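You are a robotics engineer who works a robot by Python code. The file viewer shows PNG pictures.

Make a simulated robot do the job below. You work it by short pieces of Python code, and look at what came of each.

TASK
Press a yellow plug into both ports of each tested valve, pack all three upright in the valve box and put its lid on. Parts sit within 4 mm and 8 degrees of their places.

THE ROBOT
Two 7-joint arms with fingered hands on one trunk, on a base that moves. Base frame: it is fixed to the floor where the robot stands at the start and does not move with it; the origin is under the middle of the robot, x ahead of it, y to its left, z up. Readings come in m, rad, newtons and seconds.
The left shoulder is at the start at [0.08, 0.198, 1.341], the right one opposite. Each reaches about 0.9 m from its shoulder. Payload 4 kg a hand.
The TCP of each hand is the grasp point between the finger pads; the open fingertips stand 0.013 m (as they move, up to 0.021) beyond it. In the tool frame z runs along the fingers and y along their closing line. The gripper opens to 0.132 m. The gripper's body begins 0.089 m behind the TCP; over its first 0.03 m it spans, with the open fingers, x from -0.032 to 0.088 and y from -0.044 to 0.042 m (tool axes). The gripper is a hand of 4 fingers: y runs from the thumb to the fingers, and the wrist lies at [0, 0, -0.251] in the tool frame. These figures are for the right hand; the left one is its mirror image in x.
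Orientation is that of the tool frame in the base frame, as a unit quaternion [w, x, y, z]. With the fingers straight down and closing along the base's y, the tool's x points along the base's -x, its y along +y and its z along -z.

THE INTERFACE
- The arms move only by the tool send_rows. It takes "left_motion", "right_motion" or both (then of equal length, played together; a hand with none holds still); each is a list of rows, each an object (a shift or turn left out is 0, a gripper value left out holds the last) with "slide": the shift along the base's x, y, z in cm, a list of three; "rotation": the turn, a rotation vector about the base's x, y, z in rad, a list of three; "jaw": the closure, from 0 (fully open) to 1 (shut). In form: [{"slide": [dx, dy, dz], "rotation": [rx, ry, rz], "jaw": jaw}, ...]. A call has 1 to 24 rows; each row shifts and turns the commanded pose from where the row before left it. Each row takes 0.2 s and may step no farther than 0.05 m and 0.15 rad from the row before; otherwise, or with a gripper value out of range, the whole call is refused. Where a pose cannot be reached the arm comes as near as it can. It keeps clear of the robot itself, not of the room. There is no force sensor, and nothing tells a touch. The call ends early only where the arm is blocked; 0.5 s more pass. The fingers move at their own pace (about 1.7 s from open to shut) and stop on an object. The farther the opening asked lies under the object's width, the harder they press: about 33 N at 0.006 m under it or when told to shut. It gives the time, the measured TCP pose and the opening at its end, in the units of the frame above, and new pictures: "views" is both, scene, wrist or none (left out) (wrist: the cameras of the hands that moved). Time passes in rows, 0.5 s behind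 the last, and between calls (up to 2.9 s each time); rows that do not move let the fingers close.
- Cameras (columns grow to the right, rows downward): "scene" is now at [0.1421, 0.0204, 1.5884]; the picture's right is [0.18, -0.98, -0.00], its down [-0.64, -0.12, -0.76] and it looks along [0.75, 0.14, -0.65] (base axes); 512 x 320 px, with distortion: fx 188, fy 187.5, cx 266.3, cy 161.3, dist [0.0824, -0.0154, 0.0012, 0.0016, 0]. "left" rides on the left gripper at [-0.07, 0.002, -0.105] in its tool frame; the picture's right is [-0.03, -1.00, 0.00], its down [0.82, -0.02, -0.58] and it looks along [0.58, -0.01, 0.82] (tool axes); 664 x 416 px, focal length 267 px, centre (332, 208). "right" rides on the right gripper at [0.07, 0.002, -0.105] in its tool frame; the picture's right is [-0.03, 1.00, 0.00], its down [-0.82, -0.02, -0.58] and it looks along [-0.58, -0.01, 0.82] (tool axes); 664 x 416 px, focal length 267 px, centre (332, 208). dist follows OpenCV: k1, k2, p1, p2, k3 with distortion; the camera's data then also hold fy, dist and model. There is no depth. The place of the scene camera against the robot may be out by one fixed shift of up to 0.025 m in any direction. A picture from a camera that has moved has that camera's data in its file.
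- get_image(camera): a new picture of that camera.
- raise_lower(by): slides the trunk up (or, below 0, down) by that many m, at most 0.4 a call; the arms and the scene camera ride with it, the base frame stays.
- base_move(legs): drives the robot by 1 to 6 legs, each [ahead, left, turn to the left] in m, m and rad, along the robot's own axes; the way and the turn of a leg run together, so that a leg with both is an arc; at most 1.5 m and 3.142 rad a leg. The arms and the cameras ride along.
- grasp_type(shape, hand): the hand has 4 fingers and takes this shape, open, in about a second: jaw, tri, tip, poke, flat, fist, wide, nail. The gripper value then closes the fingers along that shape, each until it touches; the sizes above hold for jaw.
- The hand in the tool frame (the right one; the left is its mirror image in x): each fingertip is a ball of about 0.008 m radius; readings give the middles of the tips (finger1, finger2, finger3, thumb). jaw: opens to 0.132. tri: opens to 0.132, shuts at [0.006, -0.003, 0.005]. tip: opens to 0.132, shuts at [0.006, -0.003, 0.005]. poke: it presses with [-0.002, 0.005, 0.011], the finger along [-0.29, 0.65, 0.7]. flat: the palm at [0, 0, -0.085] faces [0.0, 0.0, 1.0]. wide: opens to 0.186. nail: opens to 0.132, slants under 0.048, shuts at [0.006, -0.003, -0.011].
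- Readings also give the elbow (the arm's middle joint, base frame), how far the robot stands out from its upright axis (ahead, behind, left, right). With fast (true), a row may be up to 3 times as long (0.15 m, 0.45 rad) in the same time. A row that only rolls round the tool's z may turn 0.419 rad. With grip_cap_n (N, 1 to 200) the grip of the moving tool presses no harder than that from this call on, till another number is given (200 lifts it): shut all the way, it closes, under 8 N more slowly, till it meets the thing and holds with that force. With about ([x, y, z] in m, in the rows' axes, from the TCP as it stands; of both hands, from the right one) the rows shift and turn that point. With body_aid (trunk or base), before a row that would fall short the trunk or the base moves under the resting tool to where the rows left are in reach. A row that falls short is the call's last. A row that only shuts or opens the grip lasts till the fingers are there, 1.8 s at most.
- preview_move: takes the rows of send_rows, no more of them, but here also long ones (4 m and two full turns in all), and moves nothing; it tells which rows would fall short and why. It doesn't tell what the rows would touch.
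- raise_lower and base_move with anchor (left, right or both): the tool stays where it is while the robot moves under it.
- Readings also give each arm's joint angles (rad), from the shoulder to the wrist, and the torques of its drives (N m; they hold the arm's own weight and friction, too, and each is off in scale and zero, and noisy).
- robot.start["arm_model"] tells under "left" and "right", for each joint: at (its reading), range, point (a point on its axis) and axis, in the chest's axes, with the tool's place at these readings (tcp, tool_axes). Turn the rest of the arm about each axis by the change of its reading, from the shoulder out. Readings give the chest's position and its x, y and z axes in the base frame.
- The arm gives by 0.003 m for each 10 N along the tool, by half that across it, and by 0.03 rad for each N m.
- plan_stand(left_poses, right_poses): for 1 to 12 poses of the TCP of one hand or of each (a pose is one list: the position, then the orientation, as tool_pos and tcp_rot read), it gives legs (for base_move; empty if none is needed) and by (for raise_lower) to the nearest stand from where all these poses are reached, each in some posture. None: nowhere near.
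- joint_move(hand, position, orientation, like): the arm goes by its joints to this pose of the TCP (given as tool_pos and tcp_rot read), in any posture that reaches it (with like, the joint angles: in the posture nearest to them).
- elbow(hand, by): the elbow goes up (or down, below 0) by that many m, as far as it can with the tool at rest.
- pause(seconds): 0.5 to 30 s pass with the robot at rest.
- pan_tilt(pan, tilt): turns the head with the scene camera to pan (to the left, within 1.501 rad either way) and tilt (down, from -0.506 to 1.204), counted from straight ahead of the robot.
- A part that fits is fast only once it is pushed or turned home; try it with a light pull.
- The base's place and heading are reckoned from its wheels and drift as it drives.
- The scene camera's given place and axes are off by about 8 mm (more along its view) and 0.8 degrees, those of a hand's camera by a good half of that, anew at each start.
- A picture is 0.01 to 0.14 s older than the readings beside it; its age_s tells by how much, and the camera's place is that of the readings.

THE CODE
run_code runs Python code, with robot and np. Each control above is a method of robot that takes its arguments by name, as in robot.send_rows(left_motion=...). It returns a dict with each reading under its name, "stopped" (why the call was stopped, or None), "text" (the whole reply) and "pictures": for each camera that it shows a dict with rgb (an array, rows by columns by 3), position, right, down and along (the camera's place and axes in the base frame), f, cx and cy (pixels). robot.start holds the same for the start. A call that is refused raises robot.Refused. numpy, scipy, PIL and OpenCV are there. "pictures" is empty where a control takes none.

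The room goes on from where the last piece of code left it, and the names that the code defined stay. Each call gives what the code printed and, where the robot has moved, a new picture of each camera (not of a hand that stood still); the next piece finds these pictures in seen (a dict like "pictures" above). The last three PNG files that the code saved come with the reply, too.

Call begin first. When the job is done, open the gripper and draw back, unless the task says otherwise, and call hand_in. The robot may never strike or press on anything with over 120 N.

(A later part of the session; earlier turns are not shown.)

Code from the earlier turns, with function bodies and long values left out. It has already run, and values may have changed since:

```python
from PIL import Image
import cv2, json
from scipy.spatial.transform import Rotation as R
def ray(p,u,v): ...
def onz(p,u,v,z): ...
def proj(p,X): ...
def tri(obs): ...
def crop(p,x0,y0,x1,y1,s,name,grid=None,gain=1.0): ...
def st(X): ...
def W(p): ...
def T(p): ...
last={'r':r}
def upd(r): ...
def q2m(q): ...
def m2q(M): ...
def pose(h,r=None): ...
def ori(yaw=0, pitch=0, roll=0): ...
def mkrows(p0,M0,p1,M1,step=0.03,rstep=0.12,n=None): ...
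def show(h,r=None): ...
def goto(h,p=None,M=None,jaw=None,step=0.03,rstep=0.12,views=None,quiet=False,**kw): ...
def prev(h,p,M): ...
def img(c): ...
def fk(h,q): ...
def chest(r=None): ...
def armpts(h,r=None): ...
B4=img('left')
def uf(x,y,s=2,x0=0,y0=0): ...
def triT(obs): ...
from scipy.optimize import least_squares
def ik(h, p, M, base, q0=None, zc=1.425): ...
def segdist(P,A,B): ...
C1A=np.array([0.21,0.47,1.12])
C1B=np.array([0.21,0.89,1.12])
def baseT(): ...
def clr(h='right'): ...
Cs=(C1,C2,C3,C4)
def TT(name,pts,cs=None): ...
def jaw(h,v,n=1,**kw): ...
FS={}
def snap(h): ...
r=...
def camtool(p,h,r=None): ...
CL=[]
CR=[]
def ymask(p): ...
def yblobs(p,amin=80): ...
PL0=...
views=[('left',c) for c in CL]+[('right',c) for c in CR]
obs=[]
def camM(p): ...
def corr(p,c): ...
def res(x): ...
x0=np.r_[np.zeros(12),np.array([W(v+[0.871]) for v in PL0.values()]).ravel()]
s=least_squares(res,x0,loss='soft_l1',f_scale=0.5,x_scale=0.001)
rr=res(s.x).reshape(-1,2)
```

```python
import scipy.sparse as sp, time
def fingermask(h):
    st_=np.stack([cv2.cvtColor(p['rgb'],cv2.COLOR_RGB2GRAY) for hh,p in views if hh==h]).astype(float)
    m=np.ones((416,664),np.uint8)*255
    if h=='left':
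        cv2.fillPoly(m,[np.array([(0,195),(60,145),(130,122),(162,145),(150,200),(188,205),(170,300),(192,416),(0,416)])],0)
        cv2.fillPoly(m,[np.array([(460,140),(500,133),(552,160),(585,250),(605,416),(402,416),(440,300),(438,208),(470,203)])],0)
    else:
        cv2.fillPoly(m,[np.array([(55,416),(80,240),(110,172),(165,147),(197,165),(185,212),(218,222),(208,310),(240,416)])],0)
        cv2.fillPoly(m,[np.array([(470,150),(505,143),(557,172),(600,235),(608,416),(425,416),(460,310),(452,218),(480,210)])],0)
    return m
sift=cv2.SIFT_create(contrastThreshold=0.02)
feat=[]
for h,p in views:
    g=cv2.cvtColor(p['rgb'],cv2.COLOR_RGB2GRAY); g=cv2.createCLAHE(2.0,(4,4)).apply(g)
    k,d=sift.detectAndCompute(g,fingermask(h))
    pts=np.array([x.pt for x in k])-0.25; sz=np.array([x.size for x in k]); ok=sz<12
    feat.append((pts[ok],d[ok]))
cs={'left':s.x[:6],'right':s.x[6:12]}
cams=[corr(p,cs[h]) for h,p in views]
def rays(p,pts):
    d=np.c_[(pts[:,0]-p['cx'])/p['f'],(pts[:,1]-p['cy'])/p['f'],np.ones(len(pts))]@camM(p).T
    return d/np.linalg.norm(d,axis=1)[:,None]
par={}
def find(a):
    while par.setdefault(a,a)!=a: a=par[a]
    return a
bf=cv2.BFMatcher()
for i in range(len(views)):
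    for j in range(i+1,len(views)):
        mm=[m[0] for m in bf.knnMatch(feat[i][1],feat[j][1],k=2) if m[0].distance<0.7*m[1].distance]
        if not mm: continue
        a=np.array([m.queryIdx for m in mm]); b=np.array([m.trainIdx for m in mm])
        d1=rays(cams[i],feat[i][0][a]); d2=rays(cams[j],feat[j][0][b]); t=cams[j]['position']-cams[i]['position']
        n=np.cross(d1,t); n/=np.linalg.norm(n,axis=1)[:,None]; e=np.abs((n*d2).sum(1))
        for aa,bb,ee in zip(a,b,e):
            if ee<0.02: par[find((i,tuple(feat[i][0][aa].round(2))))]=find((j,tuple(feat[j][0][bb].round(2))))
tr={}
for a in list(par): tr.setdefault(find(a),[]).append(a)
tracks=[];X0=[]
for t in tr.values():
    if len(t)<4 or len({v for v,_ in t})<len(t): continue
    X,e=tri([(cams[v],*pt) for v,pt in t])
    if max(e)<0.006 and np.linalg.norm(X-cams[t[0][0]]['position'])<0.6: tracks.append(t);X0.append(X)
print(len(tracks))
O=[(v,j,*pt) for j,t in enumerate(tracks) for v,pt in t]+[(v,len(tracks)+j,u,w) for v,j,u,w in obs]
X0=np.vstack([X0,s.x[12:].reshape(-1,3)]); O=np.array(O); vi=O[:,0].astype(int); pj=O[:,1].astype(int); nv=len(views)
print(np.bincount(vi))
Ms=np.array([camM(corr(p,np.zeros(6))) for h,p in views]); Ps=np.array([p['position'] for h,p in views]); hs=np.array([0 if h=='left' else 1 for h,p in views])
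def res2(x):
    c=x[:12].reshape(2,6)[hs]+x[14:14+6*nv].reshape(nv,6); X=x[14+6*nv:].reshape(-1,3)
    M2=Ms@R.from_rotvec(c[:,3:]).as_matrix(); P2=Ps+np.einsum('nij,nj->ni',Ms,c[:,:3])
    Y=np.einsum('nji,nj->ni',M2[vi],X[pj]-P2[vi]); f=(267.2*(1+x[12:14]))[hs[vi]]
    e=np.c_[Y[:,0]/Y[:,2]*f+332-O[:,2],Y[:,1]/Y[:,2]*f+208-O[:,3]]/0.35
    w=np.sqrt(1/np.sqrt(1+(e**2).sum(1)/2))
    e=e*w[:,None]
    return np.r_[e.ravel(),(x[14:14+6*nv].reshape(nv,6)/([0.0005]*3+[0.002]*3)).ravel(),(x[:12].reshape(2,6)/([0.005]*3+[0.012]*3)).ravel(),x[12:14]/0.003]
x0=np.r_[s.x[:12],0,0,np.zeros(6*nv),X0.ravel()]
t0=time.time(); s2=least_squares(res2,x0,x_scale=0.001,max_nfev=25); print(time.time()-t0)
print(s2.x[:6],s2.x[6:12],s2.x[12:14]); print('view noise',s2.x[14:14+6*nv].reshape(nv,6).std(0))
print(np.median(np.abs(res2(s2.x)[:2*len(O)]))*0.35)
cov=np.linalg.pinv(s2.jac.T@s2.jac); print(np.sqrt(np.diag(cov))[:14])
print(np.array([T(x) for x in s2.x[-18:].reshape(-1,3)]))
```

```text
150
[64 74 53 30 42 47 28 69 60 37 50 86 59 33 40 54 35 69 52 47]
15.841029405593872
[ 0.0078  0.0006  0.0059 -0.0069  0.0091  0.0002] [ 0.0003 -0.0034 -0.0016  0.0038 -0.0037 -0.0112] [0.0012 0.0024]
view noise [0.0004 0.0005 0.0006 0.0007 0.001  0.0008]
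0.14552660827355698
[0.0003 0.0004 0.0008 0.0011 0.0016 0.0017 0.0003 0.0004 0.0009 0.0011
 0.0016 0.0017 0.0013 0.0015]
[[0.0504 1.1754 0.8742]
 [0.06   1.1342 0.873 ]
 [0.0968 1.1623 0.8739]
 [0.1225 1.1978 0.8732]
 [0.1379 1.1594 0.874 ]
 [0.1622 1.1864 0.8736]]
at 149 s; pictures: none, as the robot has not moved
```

```python
CAL={'left':s2.x[:6].copy(),'right':s2.x[6:12].copy()}; FC={'left':267.2*(1+s2.x[12]),'right':267.2*(1+s2.x[13])}
def orth(M):
    U,_,Vt=np.linalg.svd(M); return U@Vt
NOM={'left':(np.array([-0.07,0.002,-0.105]),orth(np.array([[-0.026,0.816,0.577],[-0.9996,-0.021,-0.015],[0,-0.577,0.8165]]))),
     'right':(np.array([0.07,0.002,-0.105]),orth(np.array([[-0.026,-0.816,-0.577],[0.9996,-0.021,-0.015],[0,-0.577,0.8165]])))}
def fix(p,h):
    q=corr(p,CAL[h]); q['f']=FC[h]; q['h']=h
    M=orth(camM(p))@NOM[h][1].T; q['M']=M; q['tcp']=np.array(p['position'])-M@NOM[h][0]
    return q
def cam(h): return fix(img(h),h)
def tp(q,x): return q['tcp']+q['M']@np.array(x,float)     # tool point -> world
def tt(q,X): return q['M'].T@(np.array(X)-q['tcp'])
def circ(im,q,X,rad,col,s=1,x0=0,y0=0):
    u=proj(q,X); d=(X-q['position']); 
    n=d/np.linalg.norm(d); e1=np.cross(n,[0.3,0.5,0.8]); e1/=np.linalg.norm(e1); e2=np.cross(n,e1)
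    pts=proj(q,np.array([X+rad*(np.cos(t)*e1+np.sin(t)*e2) for t in np.linspace(0,6.283,30)]))
    cv2.polylines(im,[((pts-[x0,y0]+0.5)*s*16-8).astype(np.int32)],True,col,1,cv2.LINE_AA,4)
def big(q,x0,y0,x1,y1,s,gain=1.5):
    c=255*(q['rgb'][y0:y1,x0:x1]/255.)**(1/gain)
    return cv2.resize(c.astype(np.uint8),None,fx=s,fy=s,interpolation=cv2.INTER_CUBIC)
goto('right',[0.03,1.0,1.08],ori(0,20))
out=[]
r=jaw('right',0.7); qr=cam('right'); rr_=r
for q,tips in ((fix(FS['jaw',0.7][1],'left'),FS['jaw',0.7][0]['left_fingertips']),(qr,r['right_fingertips'])):
    im=big(q,230,130,430,260,5,2)
    for t in tips: circ(im,q,tp(q,[np.sign(t[0])*0.018,np.sign(t[1])*np.abs(np.array(tips)[:,1]).mean(),0.005]),0.008,(255,0,0),5,230,130)
    out.append(im)
Image.fromarray(np.vstack(out)).save('a.png')
```

```text
right T [0.0309 1.0015 1.0809] z-axis [ 0.3435  0.005  -0.9391] y-axis [-0.004   1.      0.0039] open 0.132 q [-0.469, -0.415, 1.073, 1.548, 2.068, 2.409, 1.04] stopped None
at 153 s; pictures: scene, right, a.png
```

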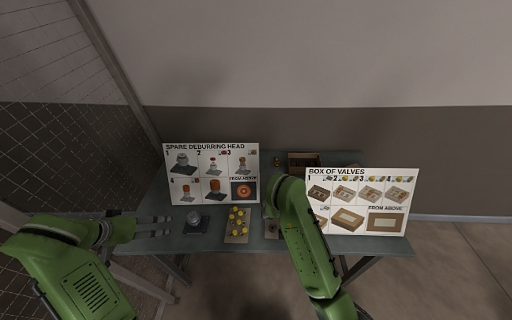

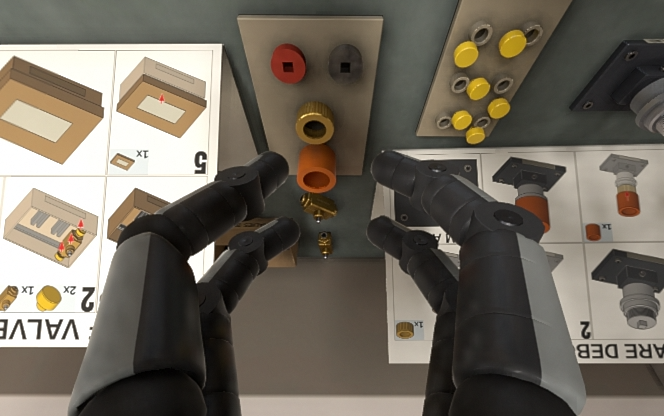

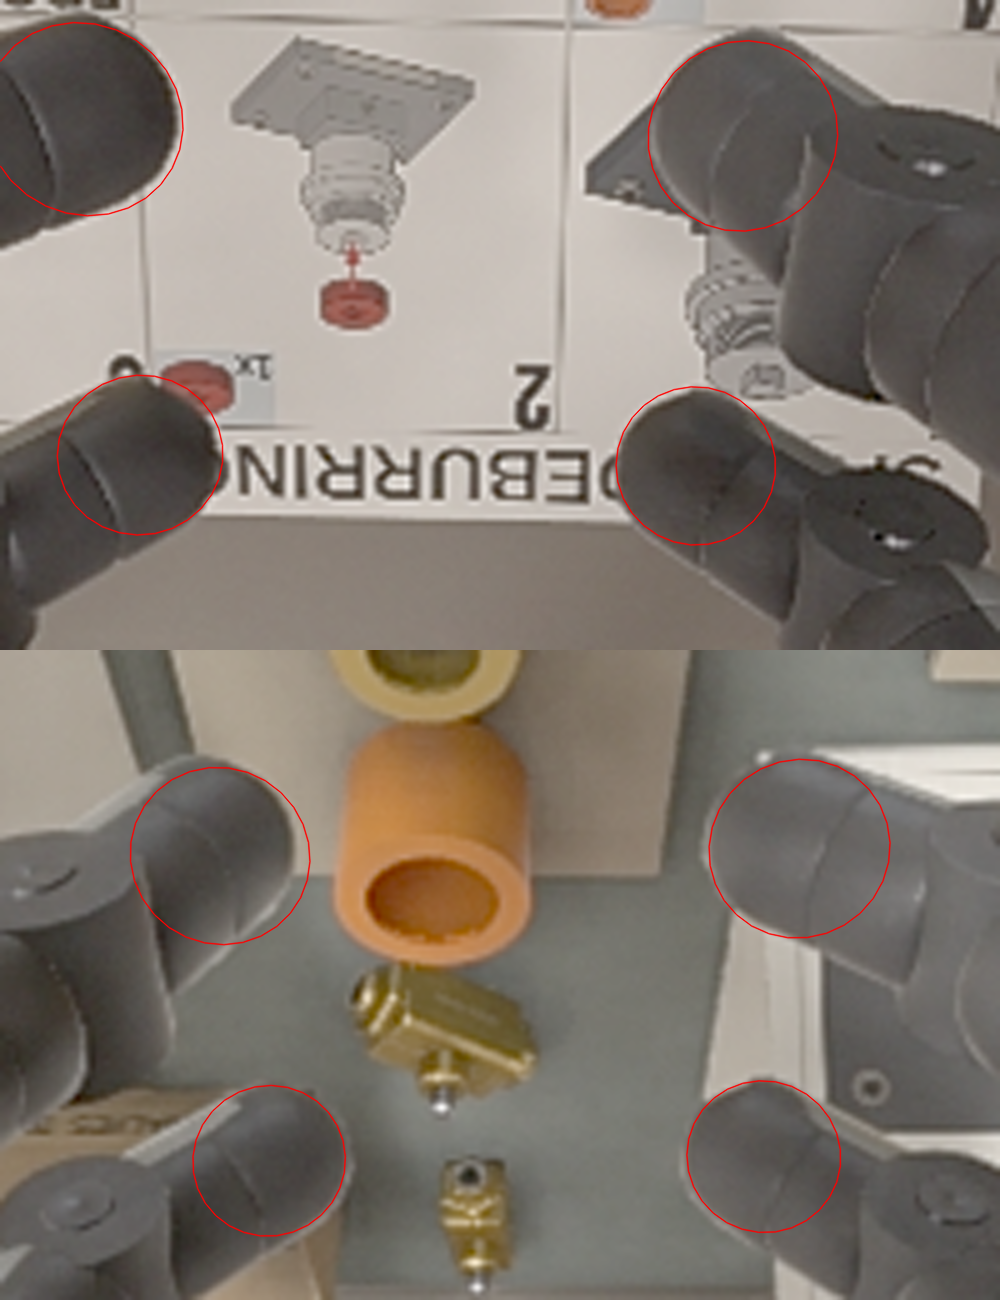

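```python
VC=[]
for i,(h,p) in enumerate(views):
    q=corr(p,CAL[h]+s2.x[14+6*i:20+6*i]); q['f']=FC[h]; VC.append(q)
PLc=s2.x[-18:].reshape(-1,3).copy()
def cylpts(c,ax,r,n=48):
    ax=np.array(ax,float); ax/=np.linalg.norm(ax); e1=np.cross(ax,[0.31,0.52,0.13]); e1/=np.linalg.norm(e1); e2=np.cross(ax,e1)
    t=np.linspace(0,2*np.pi,n,endpoint=False); return np.array(c)+r*(np.outer(np.cos(t),e1)+np.outer(np.sin(t),e2))
def poly(im,q,X,col,s,x0,y0,closed=True):
    pts=np.atleast_2d(proj(q,X)); cv2.polylines(im,[((pts-[x0,y0]+0.5)*s*16-8).astype(np.int32)],closed,col,1,cv2.LINE_AA,4)
def yedge(q,c,rad=30):
    # subpixel outline of the yellow blob around pixel c
    rgb=q['rgb'].astype(np.float32); g=((rgb[...,0]+rgb[...,1])/2-rgb[...,2])/(rgb.max(2)+12)
    from scipy.ndimage import map_coordinates as mc
    out=[]
    for t in np.linspace(0,2*np.pi,72,endpoint=False):
        d=np.array([np.cos(t),np.sin(t)]); rs=np.arange(3,rad,0.1); P=c+np.outer(rs,d)
        v=mc(g,[P[:,1],P[:,0]],order=1); k=np.where(v<0.42)[0]
        if len(k) and k[0]>0: out.append(P[k[0]])
    return np.array(out)
def hulldist(q,X,pts):
    u=proj(q,X); hh=u[cv2.convexHull(u.astype(np.float32),returnPoints=False)[:,0]]
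    a=hh; b=np.roll(hh,-1,0); e=b-a; n=np.c_[e[:,1],-e[:,0]]/(np.linalg.norm(e,axis=1)[:,None]+1e-12)
    if ((hh.mean(0)-a)*n).sum(1).mean()>0: n=-n
    return (pts@n.T-(a*n).sum(1)).max(1)
E=[(v,j,yedge(VC[v],np.array([u,w]))) for v,j,u,w in obs if j in (0,1,2)]
def f3(x):
    o=[]
    for v,j,e in E:
        c=PLc[j]+x[2+3*j:5+3*j]; X=np.vstack([cylpts(c+[0,0,x[1]/2],[0,0,1],x[0]),cylpts(c-[0,0,x[1]/2],[0,0,1],x[0])])
        o.append(hulldist(VC[v],X,e))
    return np.concatenate(o)
s3=least_squares(f3,np.r_[0.01,0.01,np.zeros(9)],loss='soft_l1',f_scale=0.4,diff_step=None,x_scale=0.001); print(s3.x,np.median(np.abs(s3.fun)))
q=fix(B4,'left')
im=big(q,170,110,340,240,7,1.6); Image.fromarray(im[::-1,::-1]).save('a.png')
q=VC[8]; im=big(q,180,0,400,160,6,1.6)
for c in PLc:
    for dz in (-0.5,0.5): poly(im,q,cylpts(c+[0,0,dz*s3.x[1]],[0,0,1],s3.x[0]),(255,0,0),6,180,0)
Image.fromarray(im[::-1,::-1]).save('b.png')
```

```text
[ 0.0113  0.009   0.0004 -0.0002  0.      0.0005  0.0001  0.      0.0001
 -0.0001  0.0001] 0.38580953959250053
at 153 s; pictures: a.png, b.png
```

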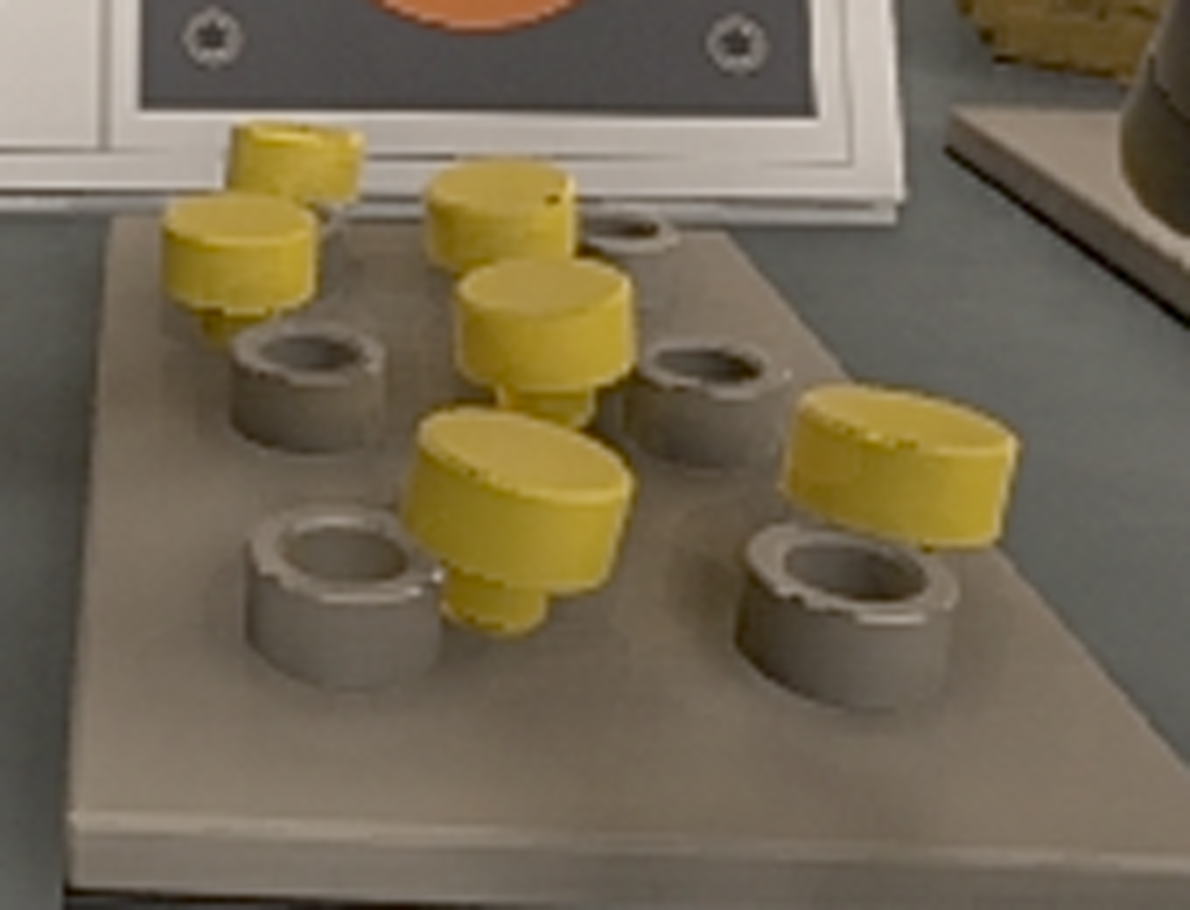

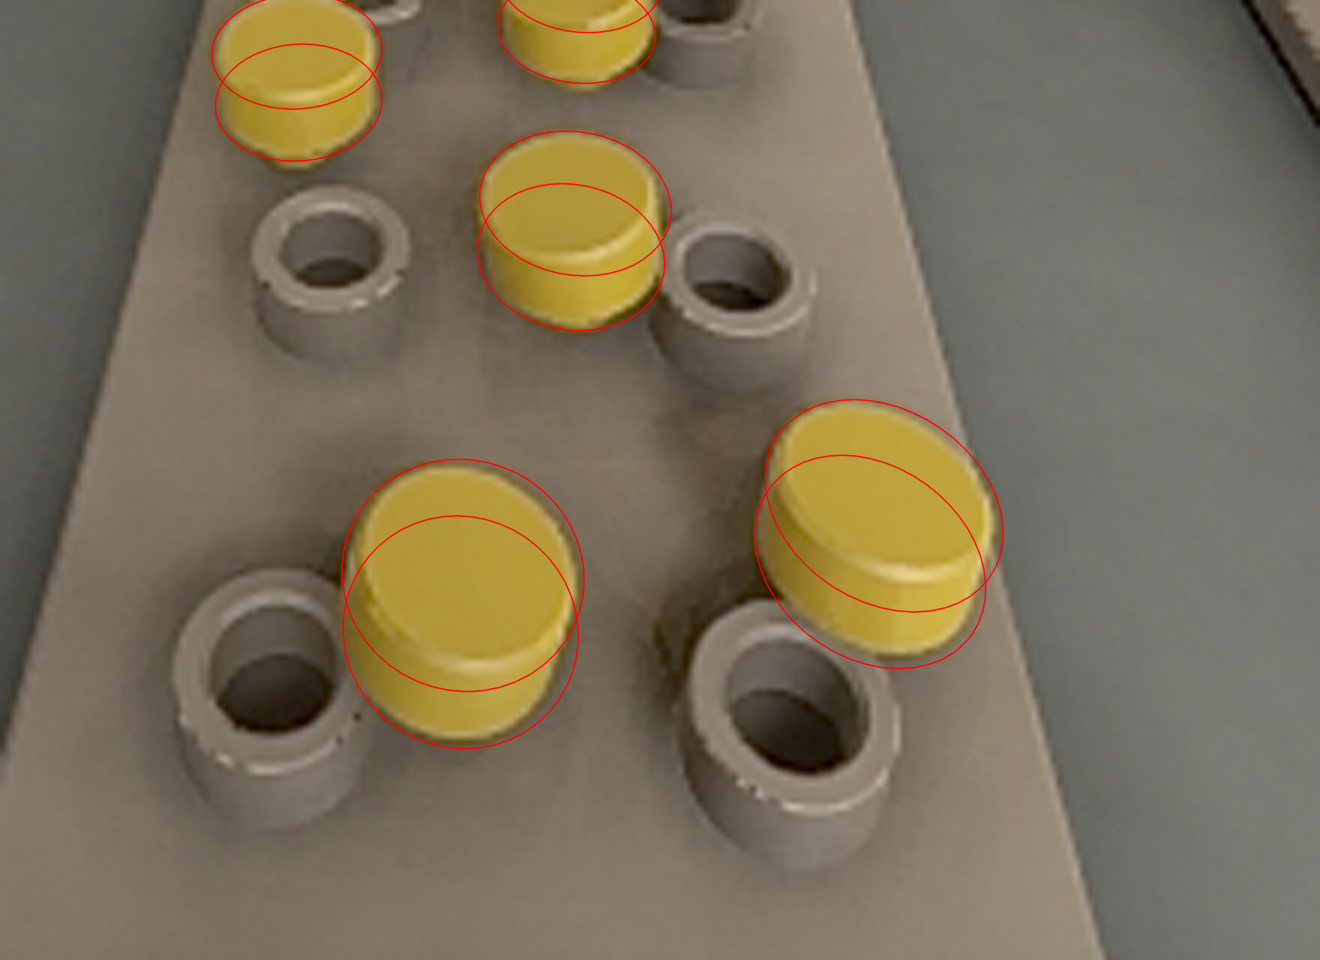

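```python
goto('right',[0.05,1.0,0.99],ori(0,0))
Sx=img('scene'); im=big(Sx,180,110,400,320,5,1.4)
P=armpts('right')
for i,x in enumerate(P):
    if i>=3:
        circ(im,Sx,W(x),0.05,(255,0,0),5,180,110); circ(im,Sx,W(x),0.003,(255,255,0),5,180,110)
Image.fromarray(im).save('a.png')
ql=cam('left'); Image.fromarray(big(ql,0,0,664,416,2,1.5)).save('b.png')
Image.fromarray(np.vstack([big(VC[0],0,208,664,416,2,1.3),big(VC[10],0,208,664,416,2,1.3)])).save('c.png')
```

```text
right T [0.0503 0.9974 0.9908] z-axis [-0.0024 -0.0038 -1.    ] y-axis [ 0.0041  1.     -0.0038] open 0.0393 q [-0.353, -0.113, 0.915, 1.119, 2.169, 2.482, 0.944] stopped None
at 154 s; pictures: scene, right, a.png, b.png, c.png
```

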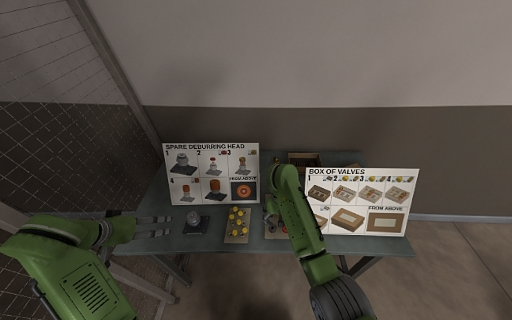

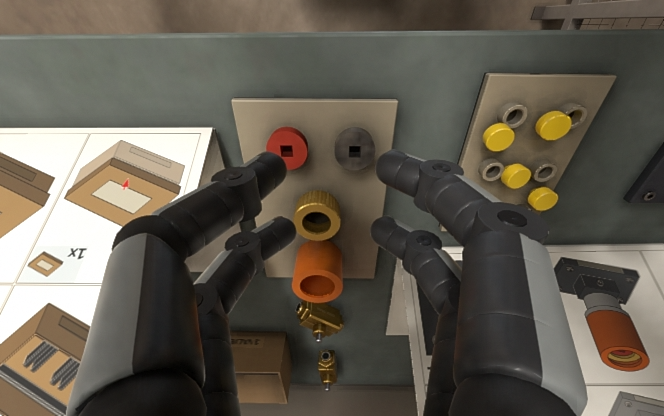

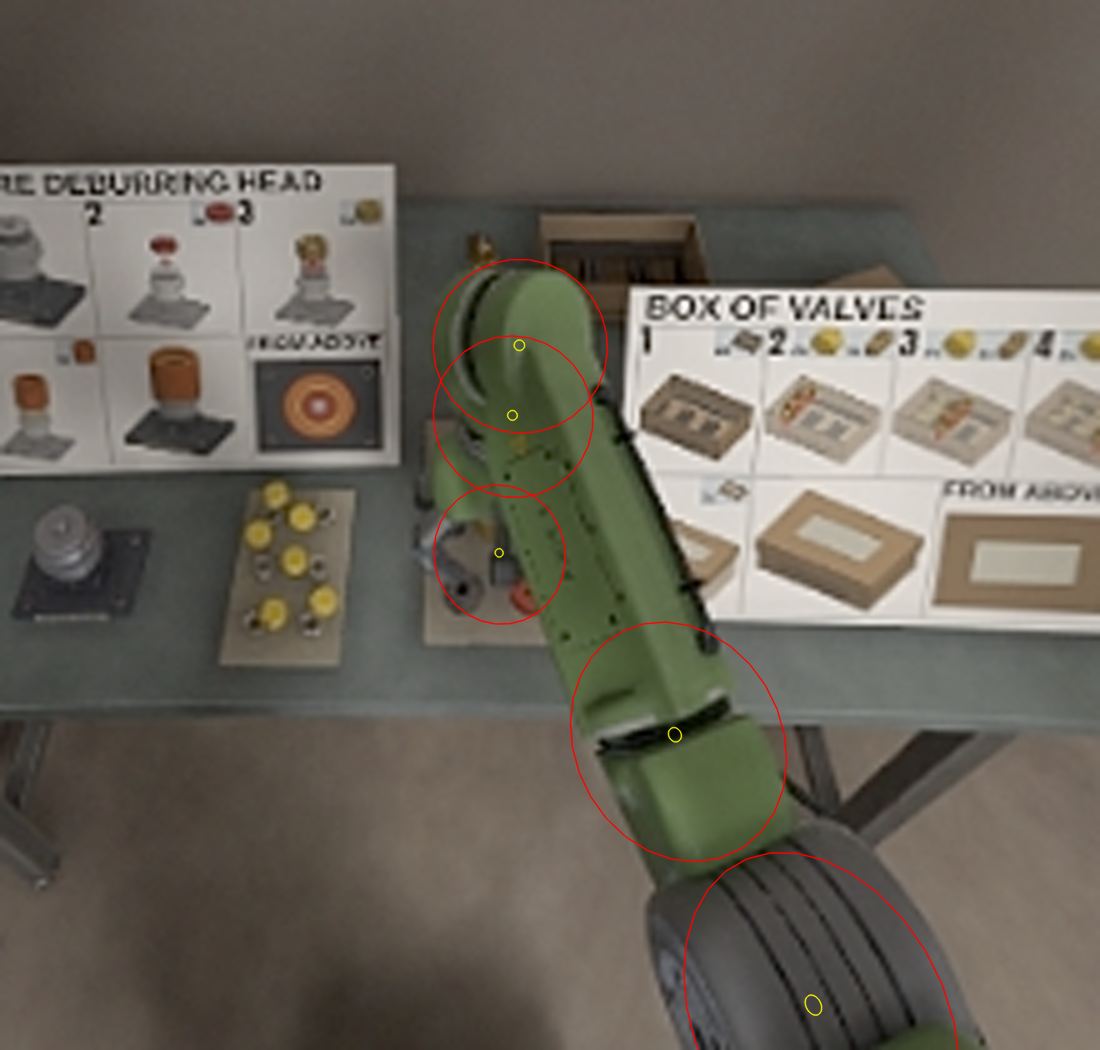

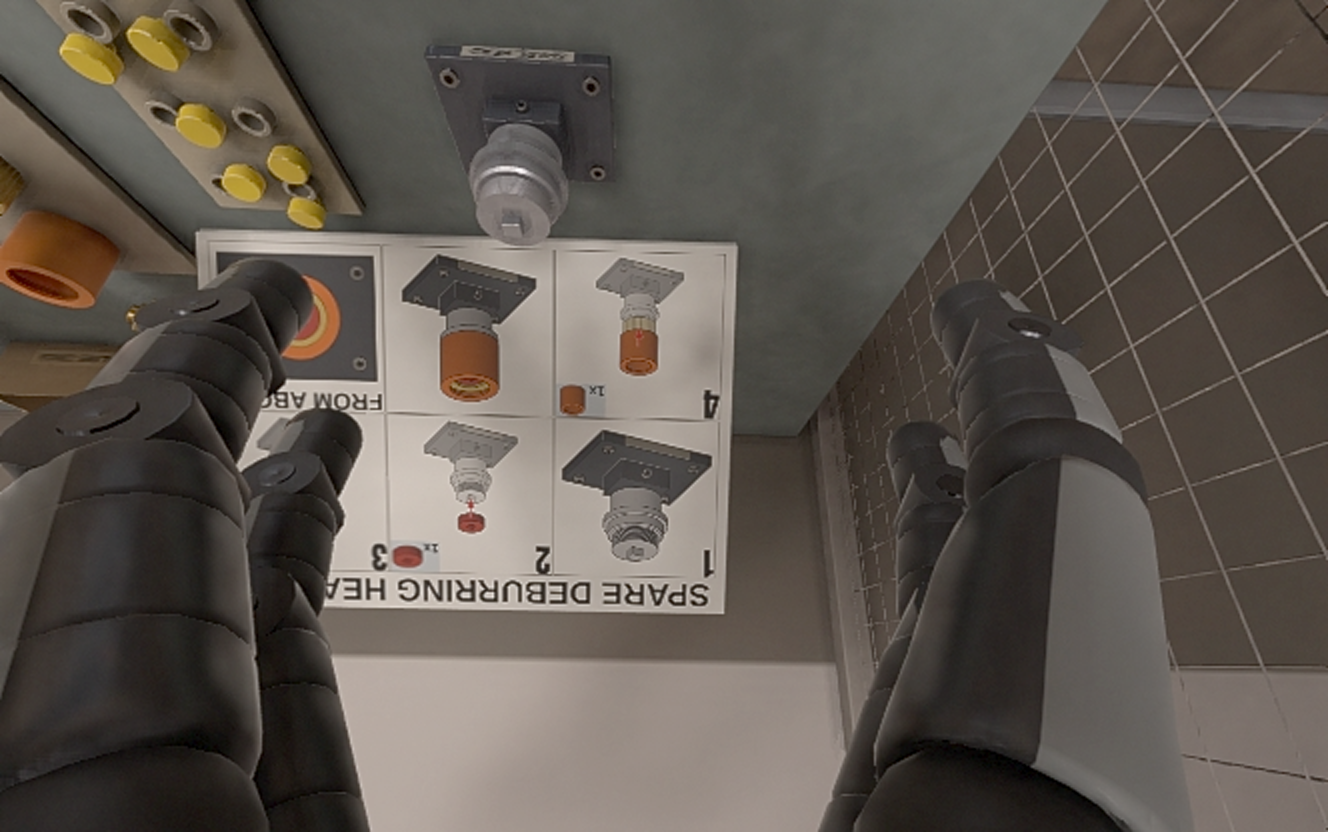

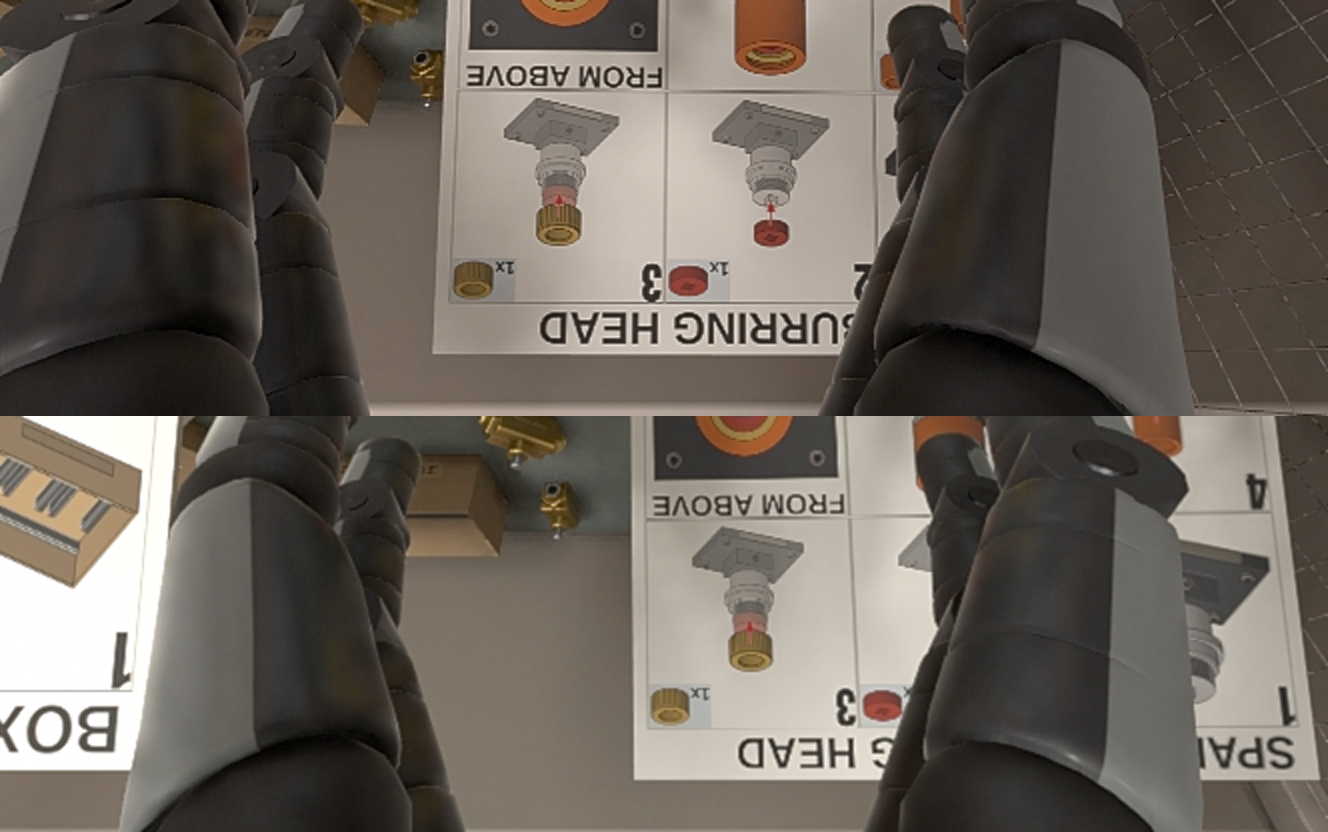

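```python
print(triT([(VC[0],216.3,384.3),(VC[10],316.8,389.3)]))
A=[fix(c,'right') for c in Cs]; CsF=A
TT('card2 base',[(422,663),(165,731),(352,631),(451,442)],A)
TT('box far-left',[(636,498),(497,481),(683,384),(728,232)],A)
TT('box far-right',[(864,499),(832,481),None,None],A)
TT('box near-left',[(634,654),(452,726),(689,596),(740,399)],A)
TT('box near-right',[(895,654),(880,725),(1119,602),None],A)
TT('v3 stem',[(546,541),(361,544),(548,441),(610,284)],A)
TT('v2 stem',[(537,776),None,(525,805),(617,542)],A)
TT('v1 stem',[(899,775),None,(1165,801),(1107,545)],A)
C2A=np.array([0.365,1.075,1.12]);C2B=np.array([0.365,1.5,1.12])
def test(h,p,o,base,q0=None,zc=1.425):
    q,e1,e2,P=ik(h,p,ori(*o),base,q0,zc)
    print(h,base,p,o,q.round(2),round(e1,3),round(e2,3),'c1 %.3f c2 %.3f'%(segdist(P,C1A,C1B),segdist(P,C2A,C2B)))
    return q
for base in [(-0.2,1.15,0),(-0.15,1.15,0),(-0.15,1.25,0)]:
    test('right',(0.329,0.977,0.875),(45,0,0),base)
    test('right',(0.477,0.983,0.875),(0,0,0),base)
    test('right',(0.449,0.886,0.893),(90,0,0),base)
    test('right',(0.449,0.774,0.893),(90,0,0),base)
    test('right',(0.323,0.753,0.893),(-90,0,-45),base)
```

```text
(array([0.3572, 1.0742, 1.1167]), array([0., 0.]))
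card2 base [0.3946 1.0778 0.8525] [1.1 1.6 0.6 1. ]
box far-left [0.5005 0.9138 0.9134] [0.5 1.4 0.  1.6]
box far-right [0.4935 0.7427 0.9239] [0.4 0.4]
box near-left [0.3905 0.915  0.9141] [0.1 0.2 1.2 1. ]
box near-right [0.3875 0.7405 0.9125] [0.3 0.3 0.4]
v3 stem [0.4723 0.9821 0.9015] [0.9 0.8 1.2 1.3]
v2 stem [0.3238 0.9745 0.9016] [0.2 0.9 0.9]
v1 stem [0.3201 0.7495 0.9019] [0.5 1.3 1.1]
right (-0.2, 1.15, 0) (0.329, 0.977, 0.875) (45, 0, 0) [-0.05  0.05  0.65  0.9   2.5   1.96  0.2 ] 0.0 0.0 c1 0.081 c2 0.104
right (-0.2, 1.15, 0) (0.477, 0.983, 0.875) (0, 0, 0) [-0.05  1.1  -0.21  0.33  2.75  1.37  1.23] 0.01 0.057 c1 0.126 c2 0.105
right (-0.2, 1.15, 0) (0.449, 0.886, 0.893) (90, 0, 0) [ 0.12  0.87  0.07  0.41  2.66  1.61 -0.6 ] 0.0 0.0 c1 0.082 c2 0.184
right (-0.2, 1.15, 0) (0.449, 0.774, 0.893) (90, 0, 0) [ 0.3   1.12 -0.21  0.33  2.73  1.43 -0.71] 0.006 0.034 c1 0.101 c2 0.273
right (-0.2, 1.15, 0) (0.323, 0.753, 0.893) (-90, 0, -45) [0.05 0.16 0.38 0.94 1.8  1.78 2.62] 0.0 0.0 c1 0.061 c2 0.158
right (-0.15, 1.15, 0) (0.329, 0.977, 0.875) (45, 0, 0) [-0.06 -0.17  0.75  1.06  2.47  2.02  0.17] 0.0 0.0 c1 0.080 c2 0.104
right (-0.15, 1.15, 0) (0.477, 0.983, 0.875) (0, 0, 0) [-0.06  0.66  0.19  0.55  2.63  1.69  1.11] 0.0 0.0 c1 0.103 c2 0.101
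right (-0.15, 1.15, 0) (0.449, 0.886, 0.893) (90, 0, 0) [ 0.13  0.41  0.49  0.61  2.56  1.84 -0.71] 0.0 0.0 c1 0.052 c2 0.179
right (-0.15, 1.15, 0) (0.449, 0.774, 0.893) (90, 0, 0) [ 0.33  0.6   0.34  0.51  2.6   1.75 -0.87] 0.0 0.0 c1 0.064 c2 0.262
right (-0.15, 1.15, 0) (0.323, 0.753, 0.893) (-90, 0, -45) [ 0.06 -0.05  0.46  1.12  1.78  1.82  2.56] 0.0 0.0 c1 0.065 c2 0.158
right (-0.15, 1.25, 0) (0.329, 0.977, 0.875) (45, 0, 0) [ 0.19 -0.15  0.77  1.02  2.48  2.   -0.06] 0.0 0.0 c1 0.108 c2 0.104
right (-0.15, 1.25, 0) (0.477, 0.983, 0.875) (0, 0, 0) [0.13 0.69 0.17 0.53 2.64 1.67 0.94] 0.0 0.0 c1 0.140 c2 0.082
right (-0.15, 1.25, 0) (0.449, 0.886, 0.893) (90, 0, 0) [ 0.31  0.57  0.36  0.53  2.6   1.76 -0.85] 0.0 0.0 c1 0.086 c2 0.159
right (-0.15, 1.25, 0) (0.449, 0.774, 0.893) (90, 0, 0) [ 0.49  1.12 -0.21  0.33  2.72  1.45 -0.91] 0.003 0.017 c1 0.110 c2 0.244
right (-0.15, 1.25, 0) (0.323, 0.753, 0.893) (-90, 0, -45) [0.3  0.02 0.43 1.06 1.9  1.58 2.5 ] 0.0 0.0 c1 0.085 c2 0.158
at 154 s; pictures: none, as the robot has not moved
```

```python
C2A=np.array([0.357,1.074,1.117]);C2B=np.array([0.357,1.5,1.117])
goto('right',[0.02,0.97,1.10],ori(0,20))
goto('right',[0.02,0.82,1.19],ori(0,25))
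goto('left',[-0.03,1.27,1.10],ori(180,30))
def drive(a,b,yaw=0.0):
    x=baseT(); d=R.from_euler('z',-x[2],degrees=True).apply([a-x[0],b-x[1],0])
    r=upd(robot.base_move(legs=[[float(d[0]),float(d[1]),float(np.radians(yaw-x[2]))]])); print('base',r['stopped'],baseT()); return r
drive(-0.43,1.21); drive(-0.17,1.21)
show('right');show('left');print(clr(),clr('left'))
```

```text
right T [0.022  0.9695 1.1001] z-axis [ 0.3476  0.0054 -0.9376] y-axis [-0.004   1.      0.0043] open 0.0393 q [-0.389, -0.511, 1.148, 1.62, 2.037, 2.482, 0.911] stopped None
right T [0.0173 0.8217 1.1886] z-axis [ 0.4213  0.004  -0.9069] y-axis [-0.0034  1.      0.0028] open 0.0393 q [0.12, -0.716, 1.497, 1.632, 2.122, 2.621, 0.396] stopped None
left T [-0.0285  1.2695  1.1013] z-axis [ 0.5025  0.004  -0.8646] y-axis [ 0.0018 -1.     -0.0035] open 0.1322 q [0.113, -0.66, 0.756, 2.241, 2.365, 2.281, 0.665] stopped None
base None [-0.427   1.2072 -0.0573]
base None [-0.1721  1.2081  0.0573]
right T [0.2811 0.9841 1.1863] z-axis [ 0.4203  0.0072 -0.9074] y-axis [-0.0108  0.9999  0.0029] open 0.0393 q [0.119, -0.719, 1.517, 1.621, 2.114, 2.632, 0.389] stopped None
left T [0.2336 1.4332 1.1008] z-axis [ 0.501   0.0048 -0.8655] y-axis [ 0.0085 -1.     -0.0006] open 0.1322 q [0.117, -0.658, 0.759, 2.238, 2.365, 2.285, 0.66] stopped None
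c1 0.136 c2 0.138 c1 0.543 c2 0.127
at 164 s; pictures: scene, right, left
```

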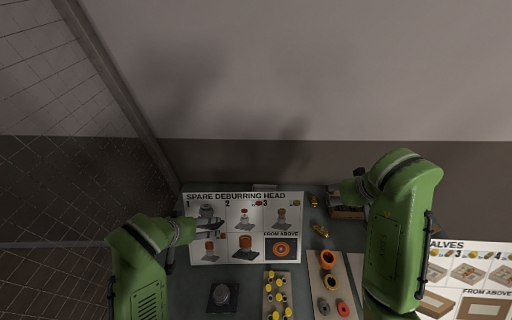

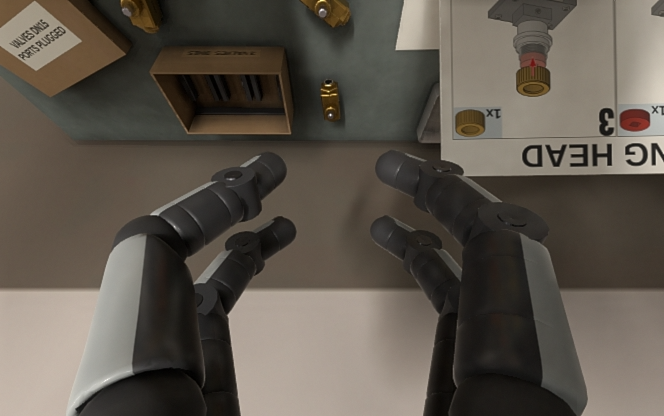

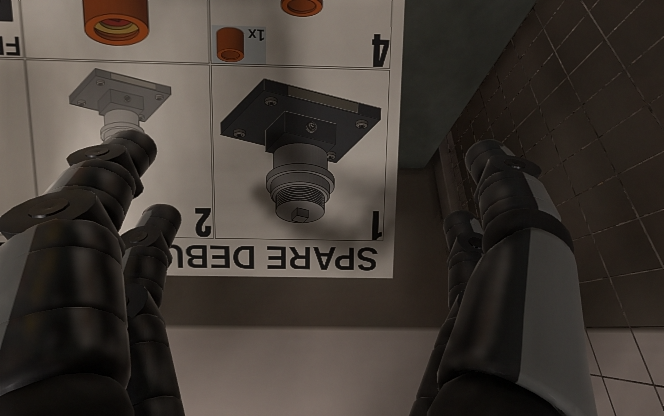

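```python
goto('right',[0.31,0.975,1.04],ori(20,5),jaw=0.5); print(clr())
goto('right',[0.324,0.9745,0.975],ori(45,0)); print(clr())
D1=cam('right')
goto('right',[0.324,0.9745,0.93],ori(45,0)); print(clr())
D2=cam('right')
goto('right',[0.324,0.9745,0.94],ori(-25,0)); print(clr())
D3=cam('right')
def around(q,X,half=70,s=6,gain=1.5):
    u=proj(q,X); x0=int(np.clip(u[0]-half,0,664-2*half)); y0=int(np.clip(u[1]-half,0,416-2*half))
    return big(q,x0,y0,x0+2*half,y0+2*half,s,gain),x0,y0
for nm,q in (('a.png',D1),('b.png',D2),('c.png',D3)):
    im,x0,y0=around(q,W([0.324,0.9745,0.875]),70,7); print(x0,y0); Image.fromarray(im).save(nm)
```

```text
right T [0.3081 0.9742 1.0402] z-axis [ 0.0846 -0.0053 -0.9964] y-axis [-0.3405  0.9396 -0.0339] open 0.065 q [0.105, -0.412, 1.286, 1.133, 2.176, 2.485, 0.148] stopped None
c1 0.123 c2 0.115
right T [0.3264 0.9733 0.9735] z-axis [-0.0002  0.01   -0.9999] y-axis [-0.7088  0.7054  0.0072] open 0.065 q [0.103, -0.243, 1.114, 0.948, 2.316, 2.293, -0.15] stopped None
c1 0.120 c2 0.106
right T [0.3228 0.9754 0.9322] z-axis [-0.0028 -0.0004 -1.    ] y-axis [-0.706   0.7082  0.0017] open 0.0652 q [0.091, -0.222, 0.99, 0.969, 2.391, 2.159, -0.054] stopped None
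c1 0.107 c2 0.103
right T [0.3227 0.9747 0.9394] z-axis [ 0.     -0.0063 -1.    ] y-axis [ 0.4258  0.9048 -0.0057] open 0.0652 q [0.089, -0.164, 0.848, 1.114, 2.325, 2.253, 1.11] stopped None
c1 0.109 c2 0.103
265 65
256 86
263 85
at 171 s; pictures: scene, right, a.png, b.png, c.png
```

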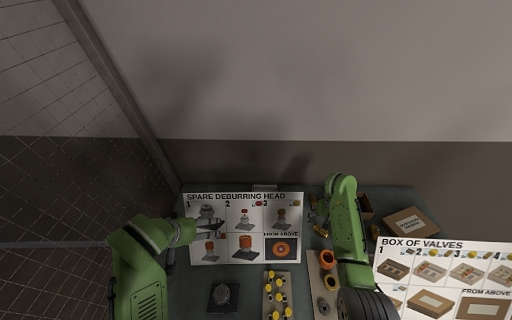

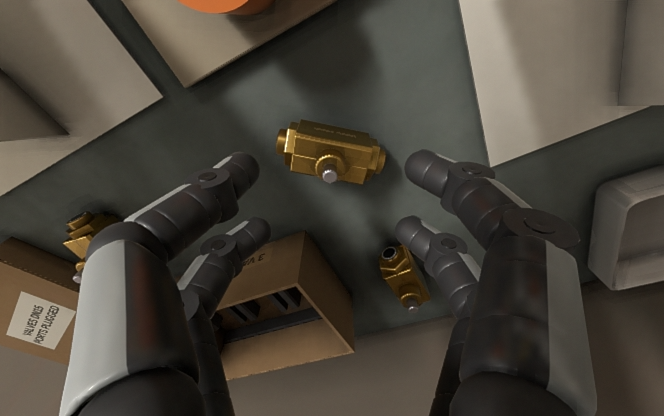

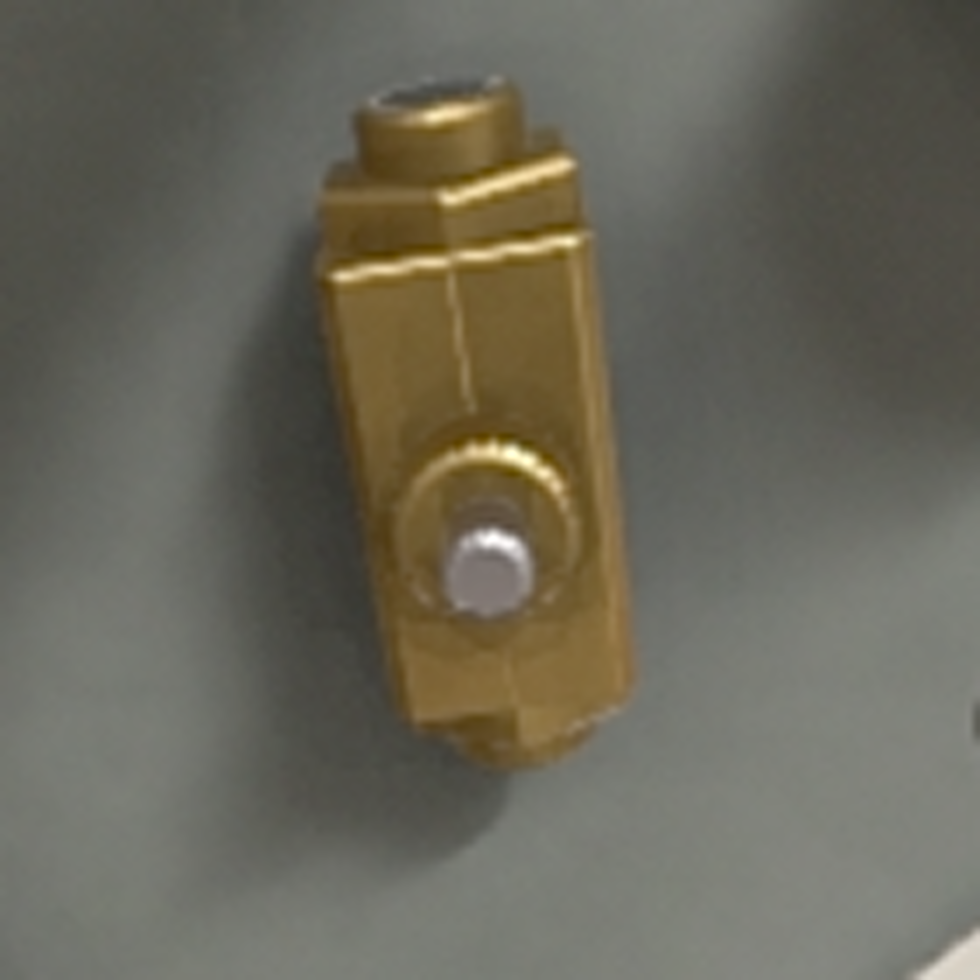

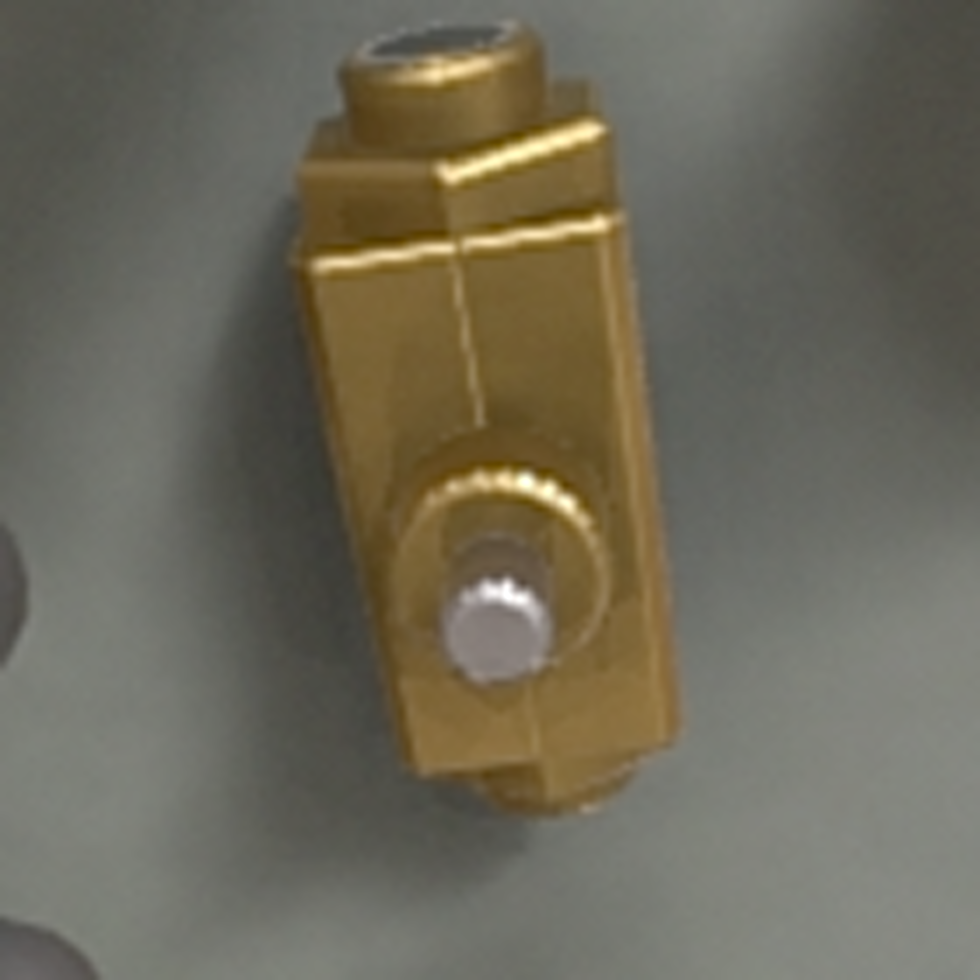

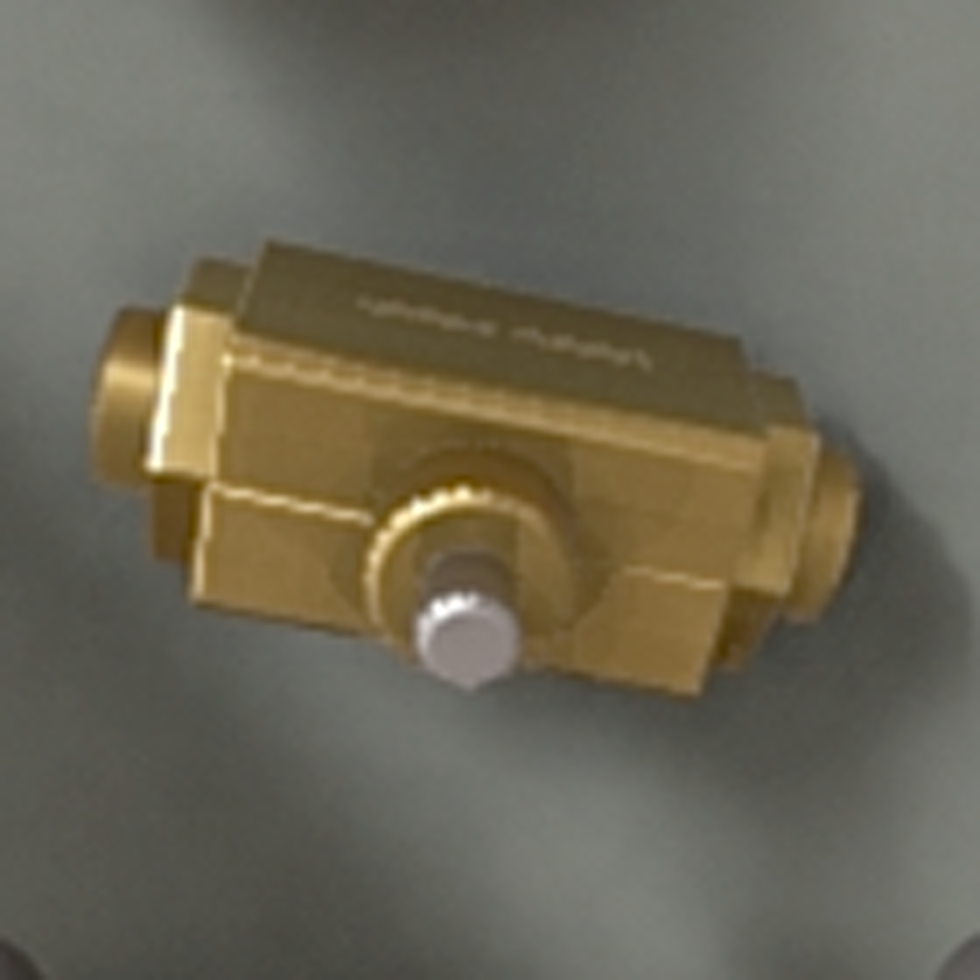

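```python
def uc(pt,off,s=7): return ((pt[0]+0.5)/s-0.5+off[0],(pt[1]+0.5)/s-0.5+off[1])
offs=[(265,65),(256,86),(263,85)]
K={}
for n,pp in dict(stem=[(489,574),(497,634),(467,641)],seamn=[(449,260),(456,245),(210,488)],seamf=[(517,708),(540,757),(726,582)],hexn=[(443,197),(445,175),(152,466)],
  nr=[(575,240),(606,222),(230,357)],nl=[(335,278),(315,268),(193,600)],fr=[(618,697),(668,740),(760,462)],fl=[(413,722),(418,772),(700,693)],bon=[(487,533),(500,580),(472,590)],port=[(437,94),(438,42),None],hexr=[(570,158),(600,126),(175,310)]).items():
    X,e=triT([(q,*uc(p,o)) for q,p,o in zip((D1,D2,D3),pp,offs) if p]); K[n]=X; print(n,X,e)
c=(K['nr']+K['nl']+K['fr']+K['fl'])/4; u=K['fr']+K['fl']-K['nr']-K['nl']; yaw=np.degrees(np.arctan2(u[1],u[0])); print(c,yaw)
Rv=R.from_euler('z',yaw,degrees=True).as_matrix()
for n,X in K.items(): print(n,Rv.T@(X-[c[0],c[1],0]))
for pt in [(268,240),(742,340)]:
    for z in (0.848,0.85,0.852): print(Rv.T@(T(onz(D3,*uc(pt,offs[2]),z))-[c[0],c[1],0]))
```

```text
stem [0.322  0.9726 0.9056] [1.2 1.1 0.3]
seamn [0.3073 0.9532 0.8851] [1.3 1.3 0.4]
seamf [0.3371 0.992  0.8848] [1.1 1.  0.1]
hexn [0.3038 0.949  0.8837] [1.3 1.3 0.2]
nr [0.2976 0.9608 0.8843] [1.2 1.1 0.4]
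nl [0.3162 0.9461 0.8858] [1.2 1.2 0.3]
fr [0.3277 0.9993 0.8846] [1.3 1.2 0.3]
fl [0.3471 0.9851 0.8841] [1.2 1.1 0.4]
bon [0.3221 0.9726 0.8957] [1.5 1.3 0.5]
port [0.2996 0.9437 0.8683] [1.1 1.1]
hexr [0.2937 0.9565 0.8772] [1.3 1.2 0.3]
[0.3222 0.9728 0.8847] 51.76360184141275
stem [-0.0003  0.      0.9056]
seamn [-0.0247 -0.0005  0.8851]
seamf [0.0243 0.0001 0.8848]
hexn [-0.0301 -0.0003  0.8837]
nr [-0.0246  0.0118  0.8843]
nl [-0.0247 -0.0118  0.8858]
fr [0.0242 0.012  0.8846]
fl [ 0.025  -0.012   0.8841]
bon [-0.0002 -0.0001  0.8957]
port [-0.0369 -0.0003  0.8683]
hexr [-0.0305  0.0123  0.8772]
[-0.0248  0.0107  0.848 ]
[-0.0247  0.0113  0.85  ]
[-0.0245  0.012   0.852 ]
[0.0263 0.011  0.848 ]
[0.0259 0.0117 0.85  ]
[0.0256 0.0123 0.852 ]
at 171 s; pictures: none, as the robot has not moved
```

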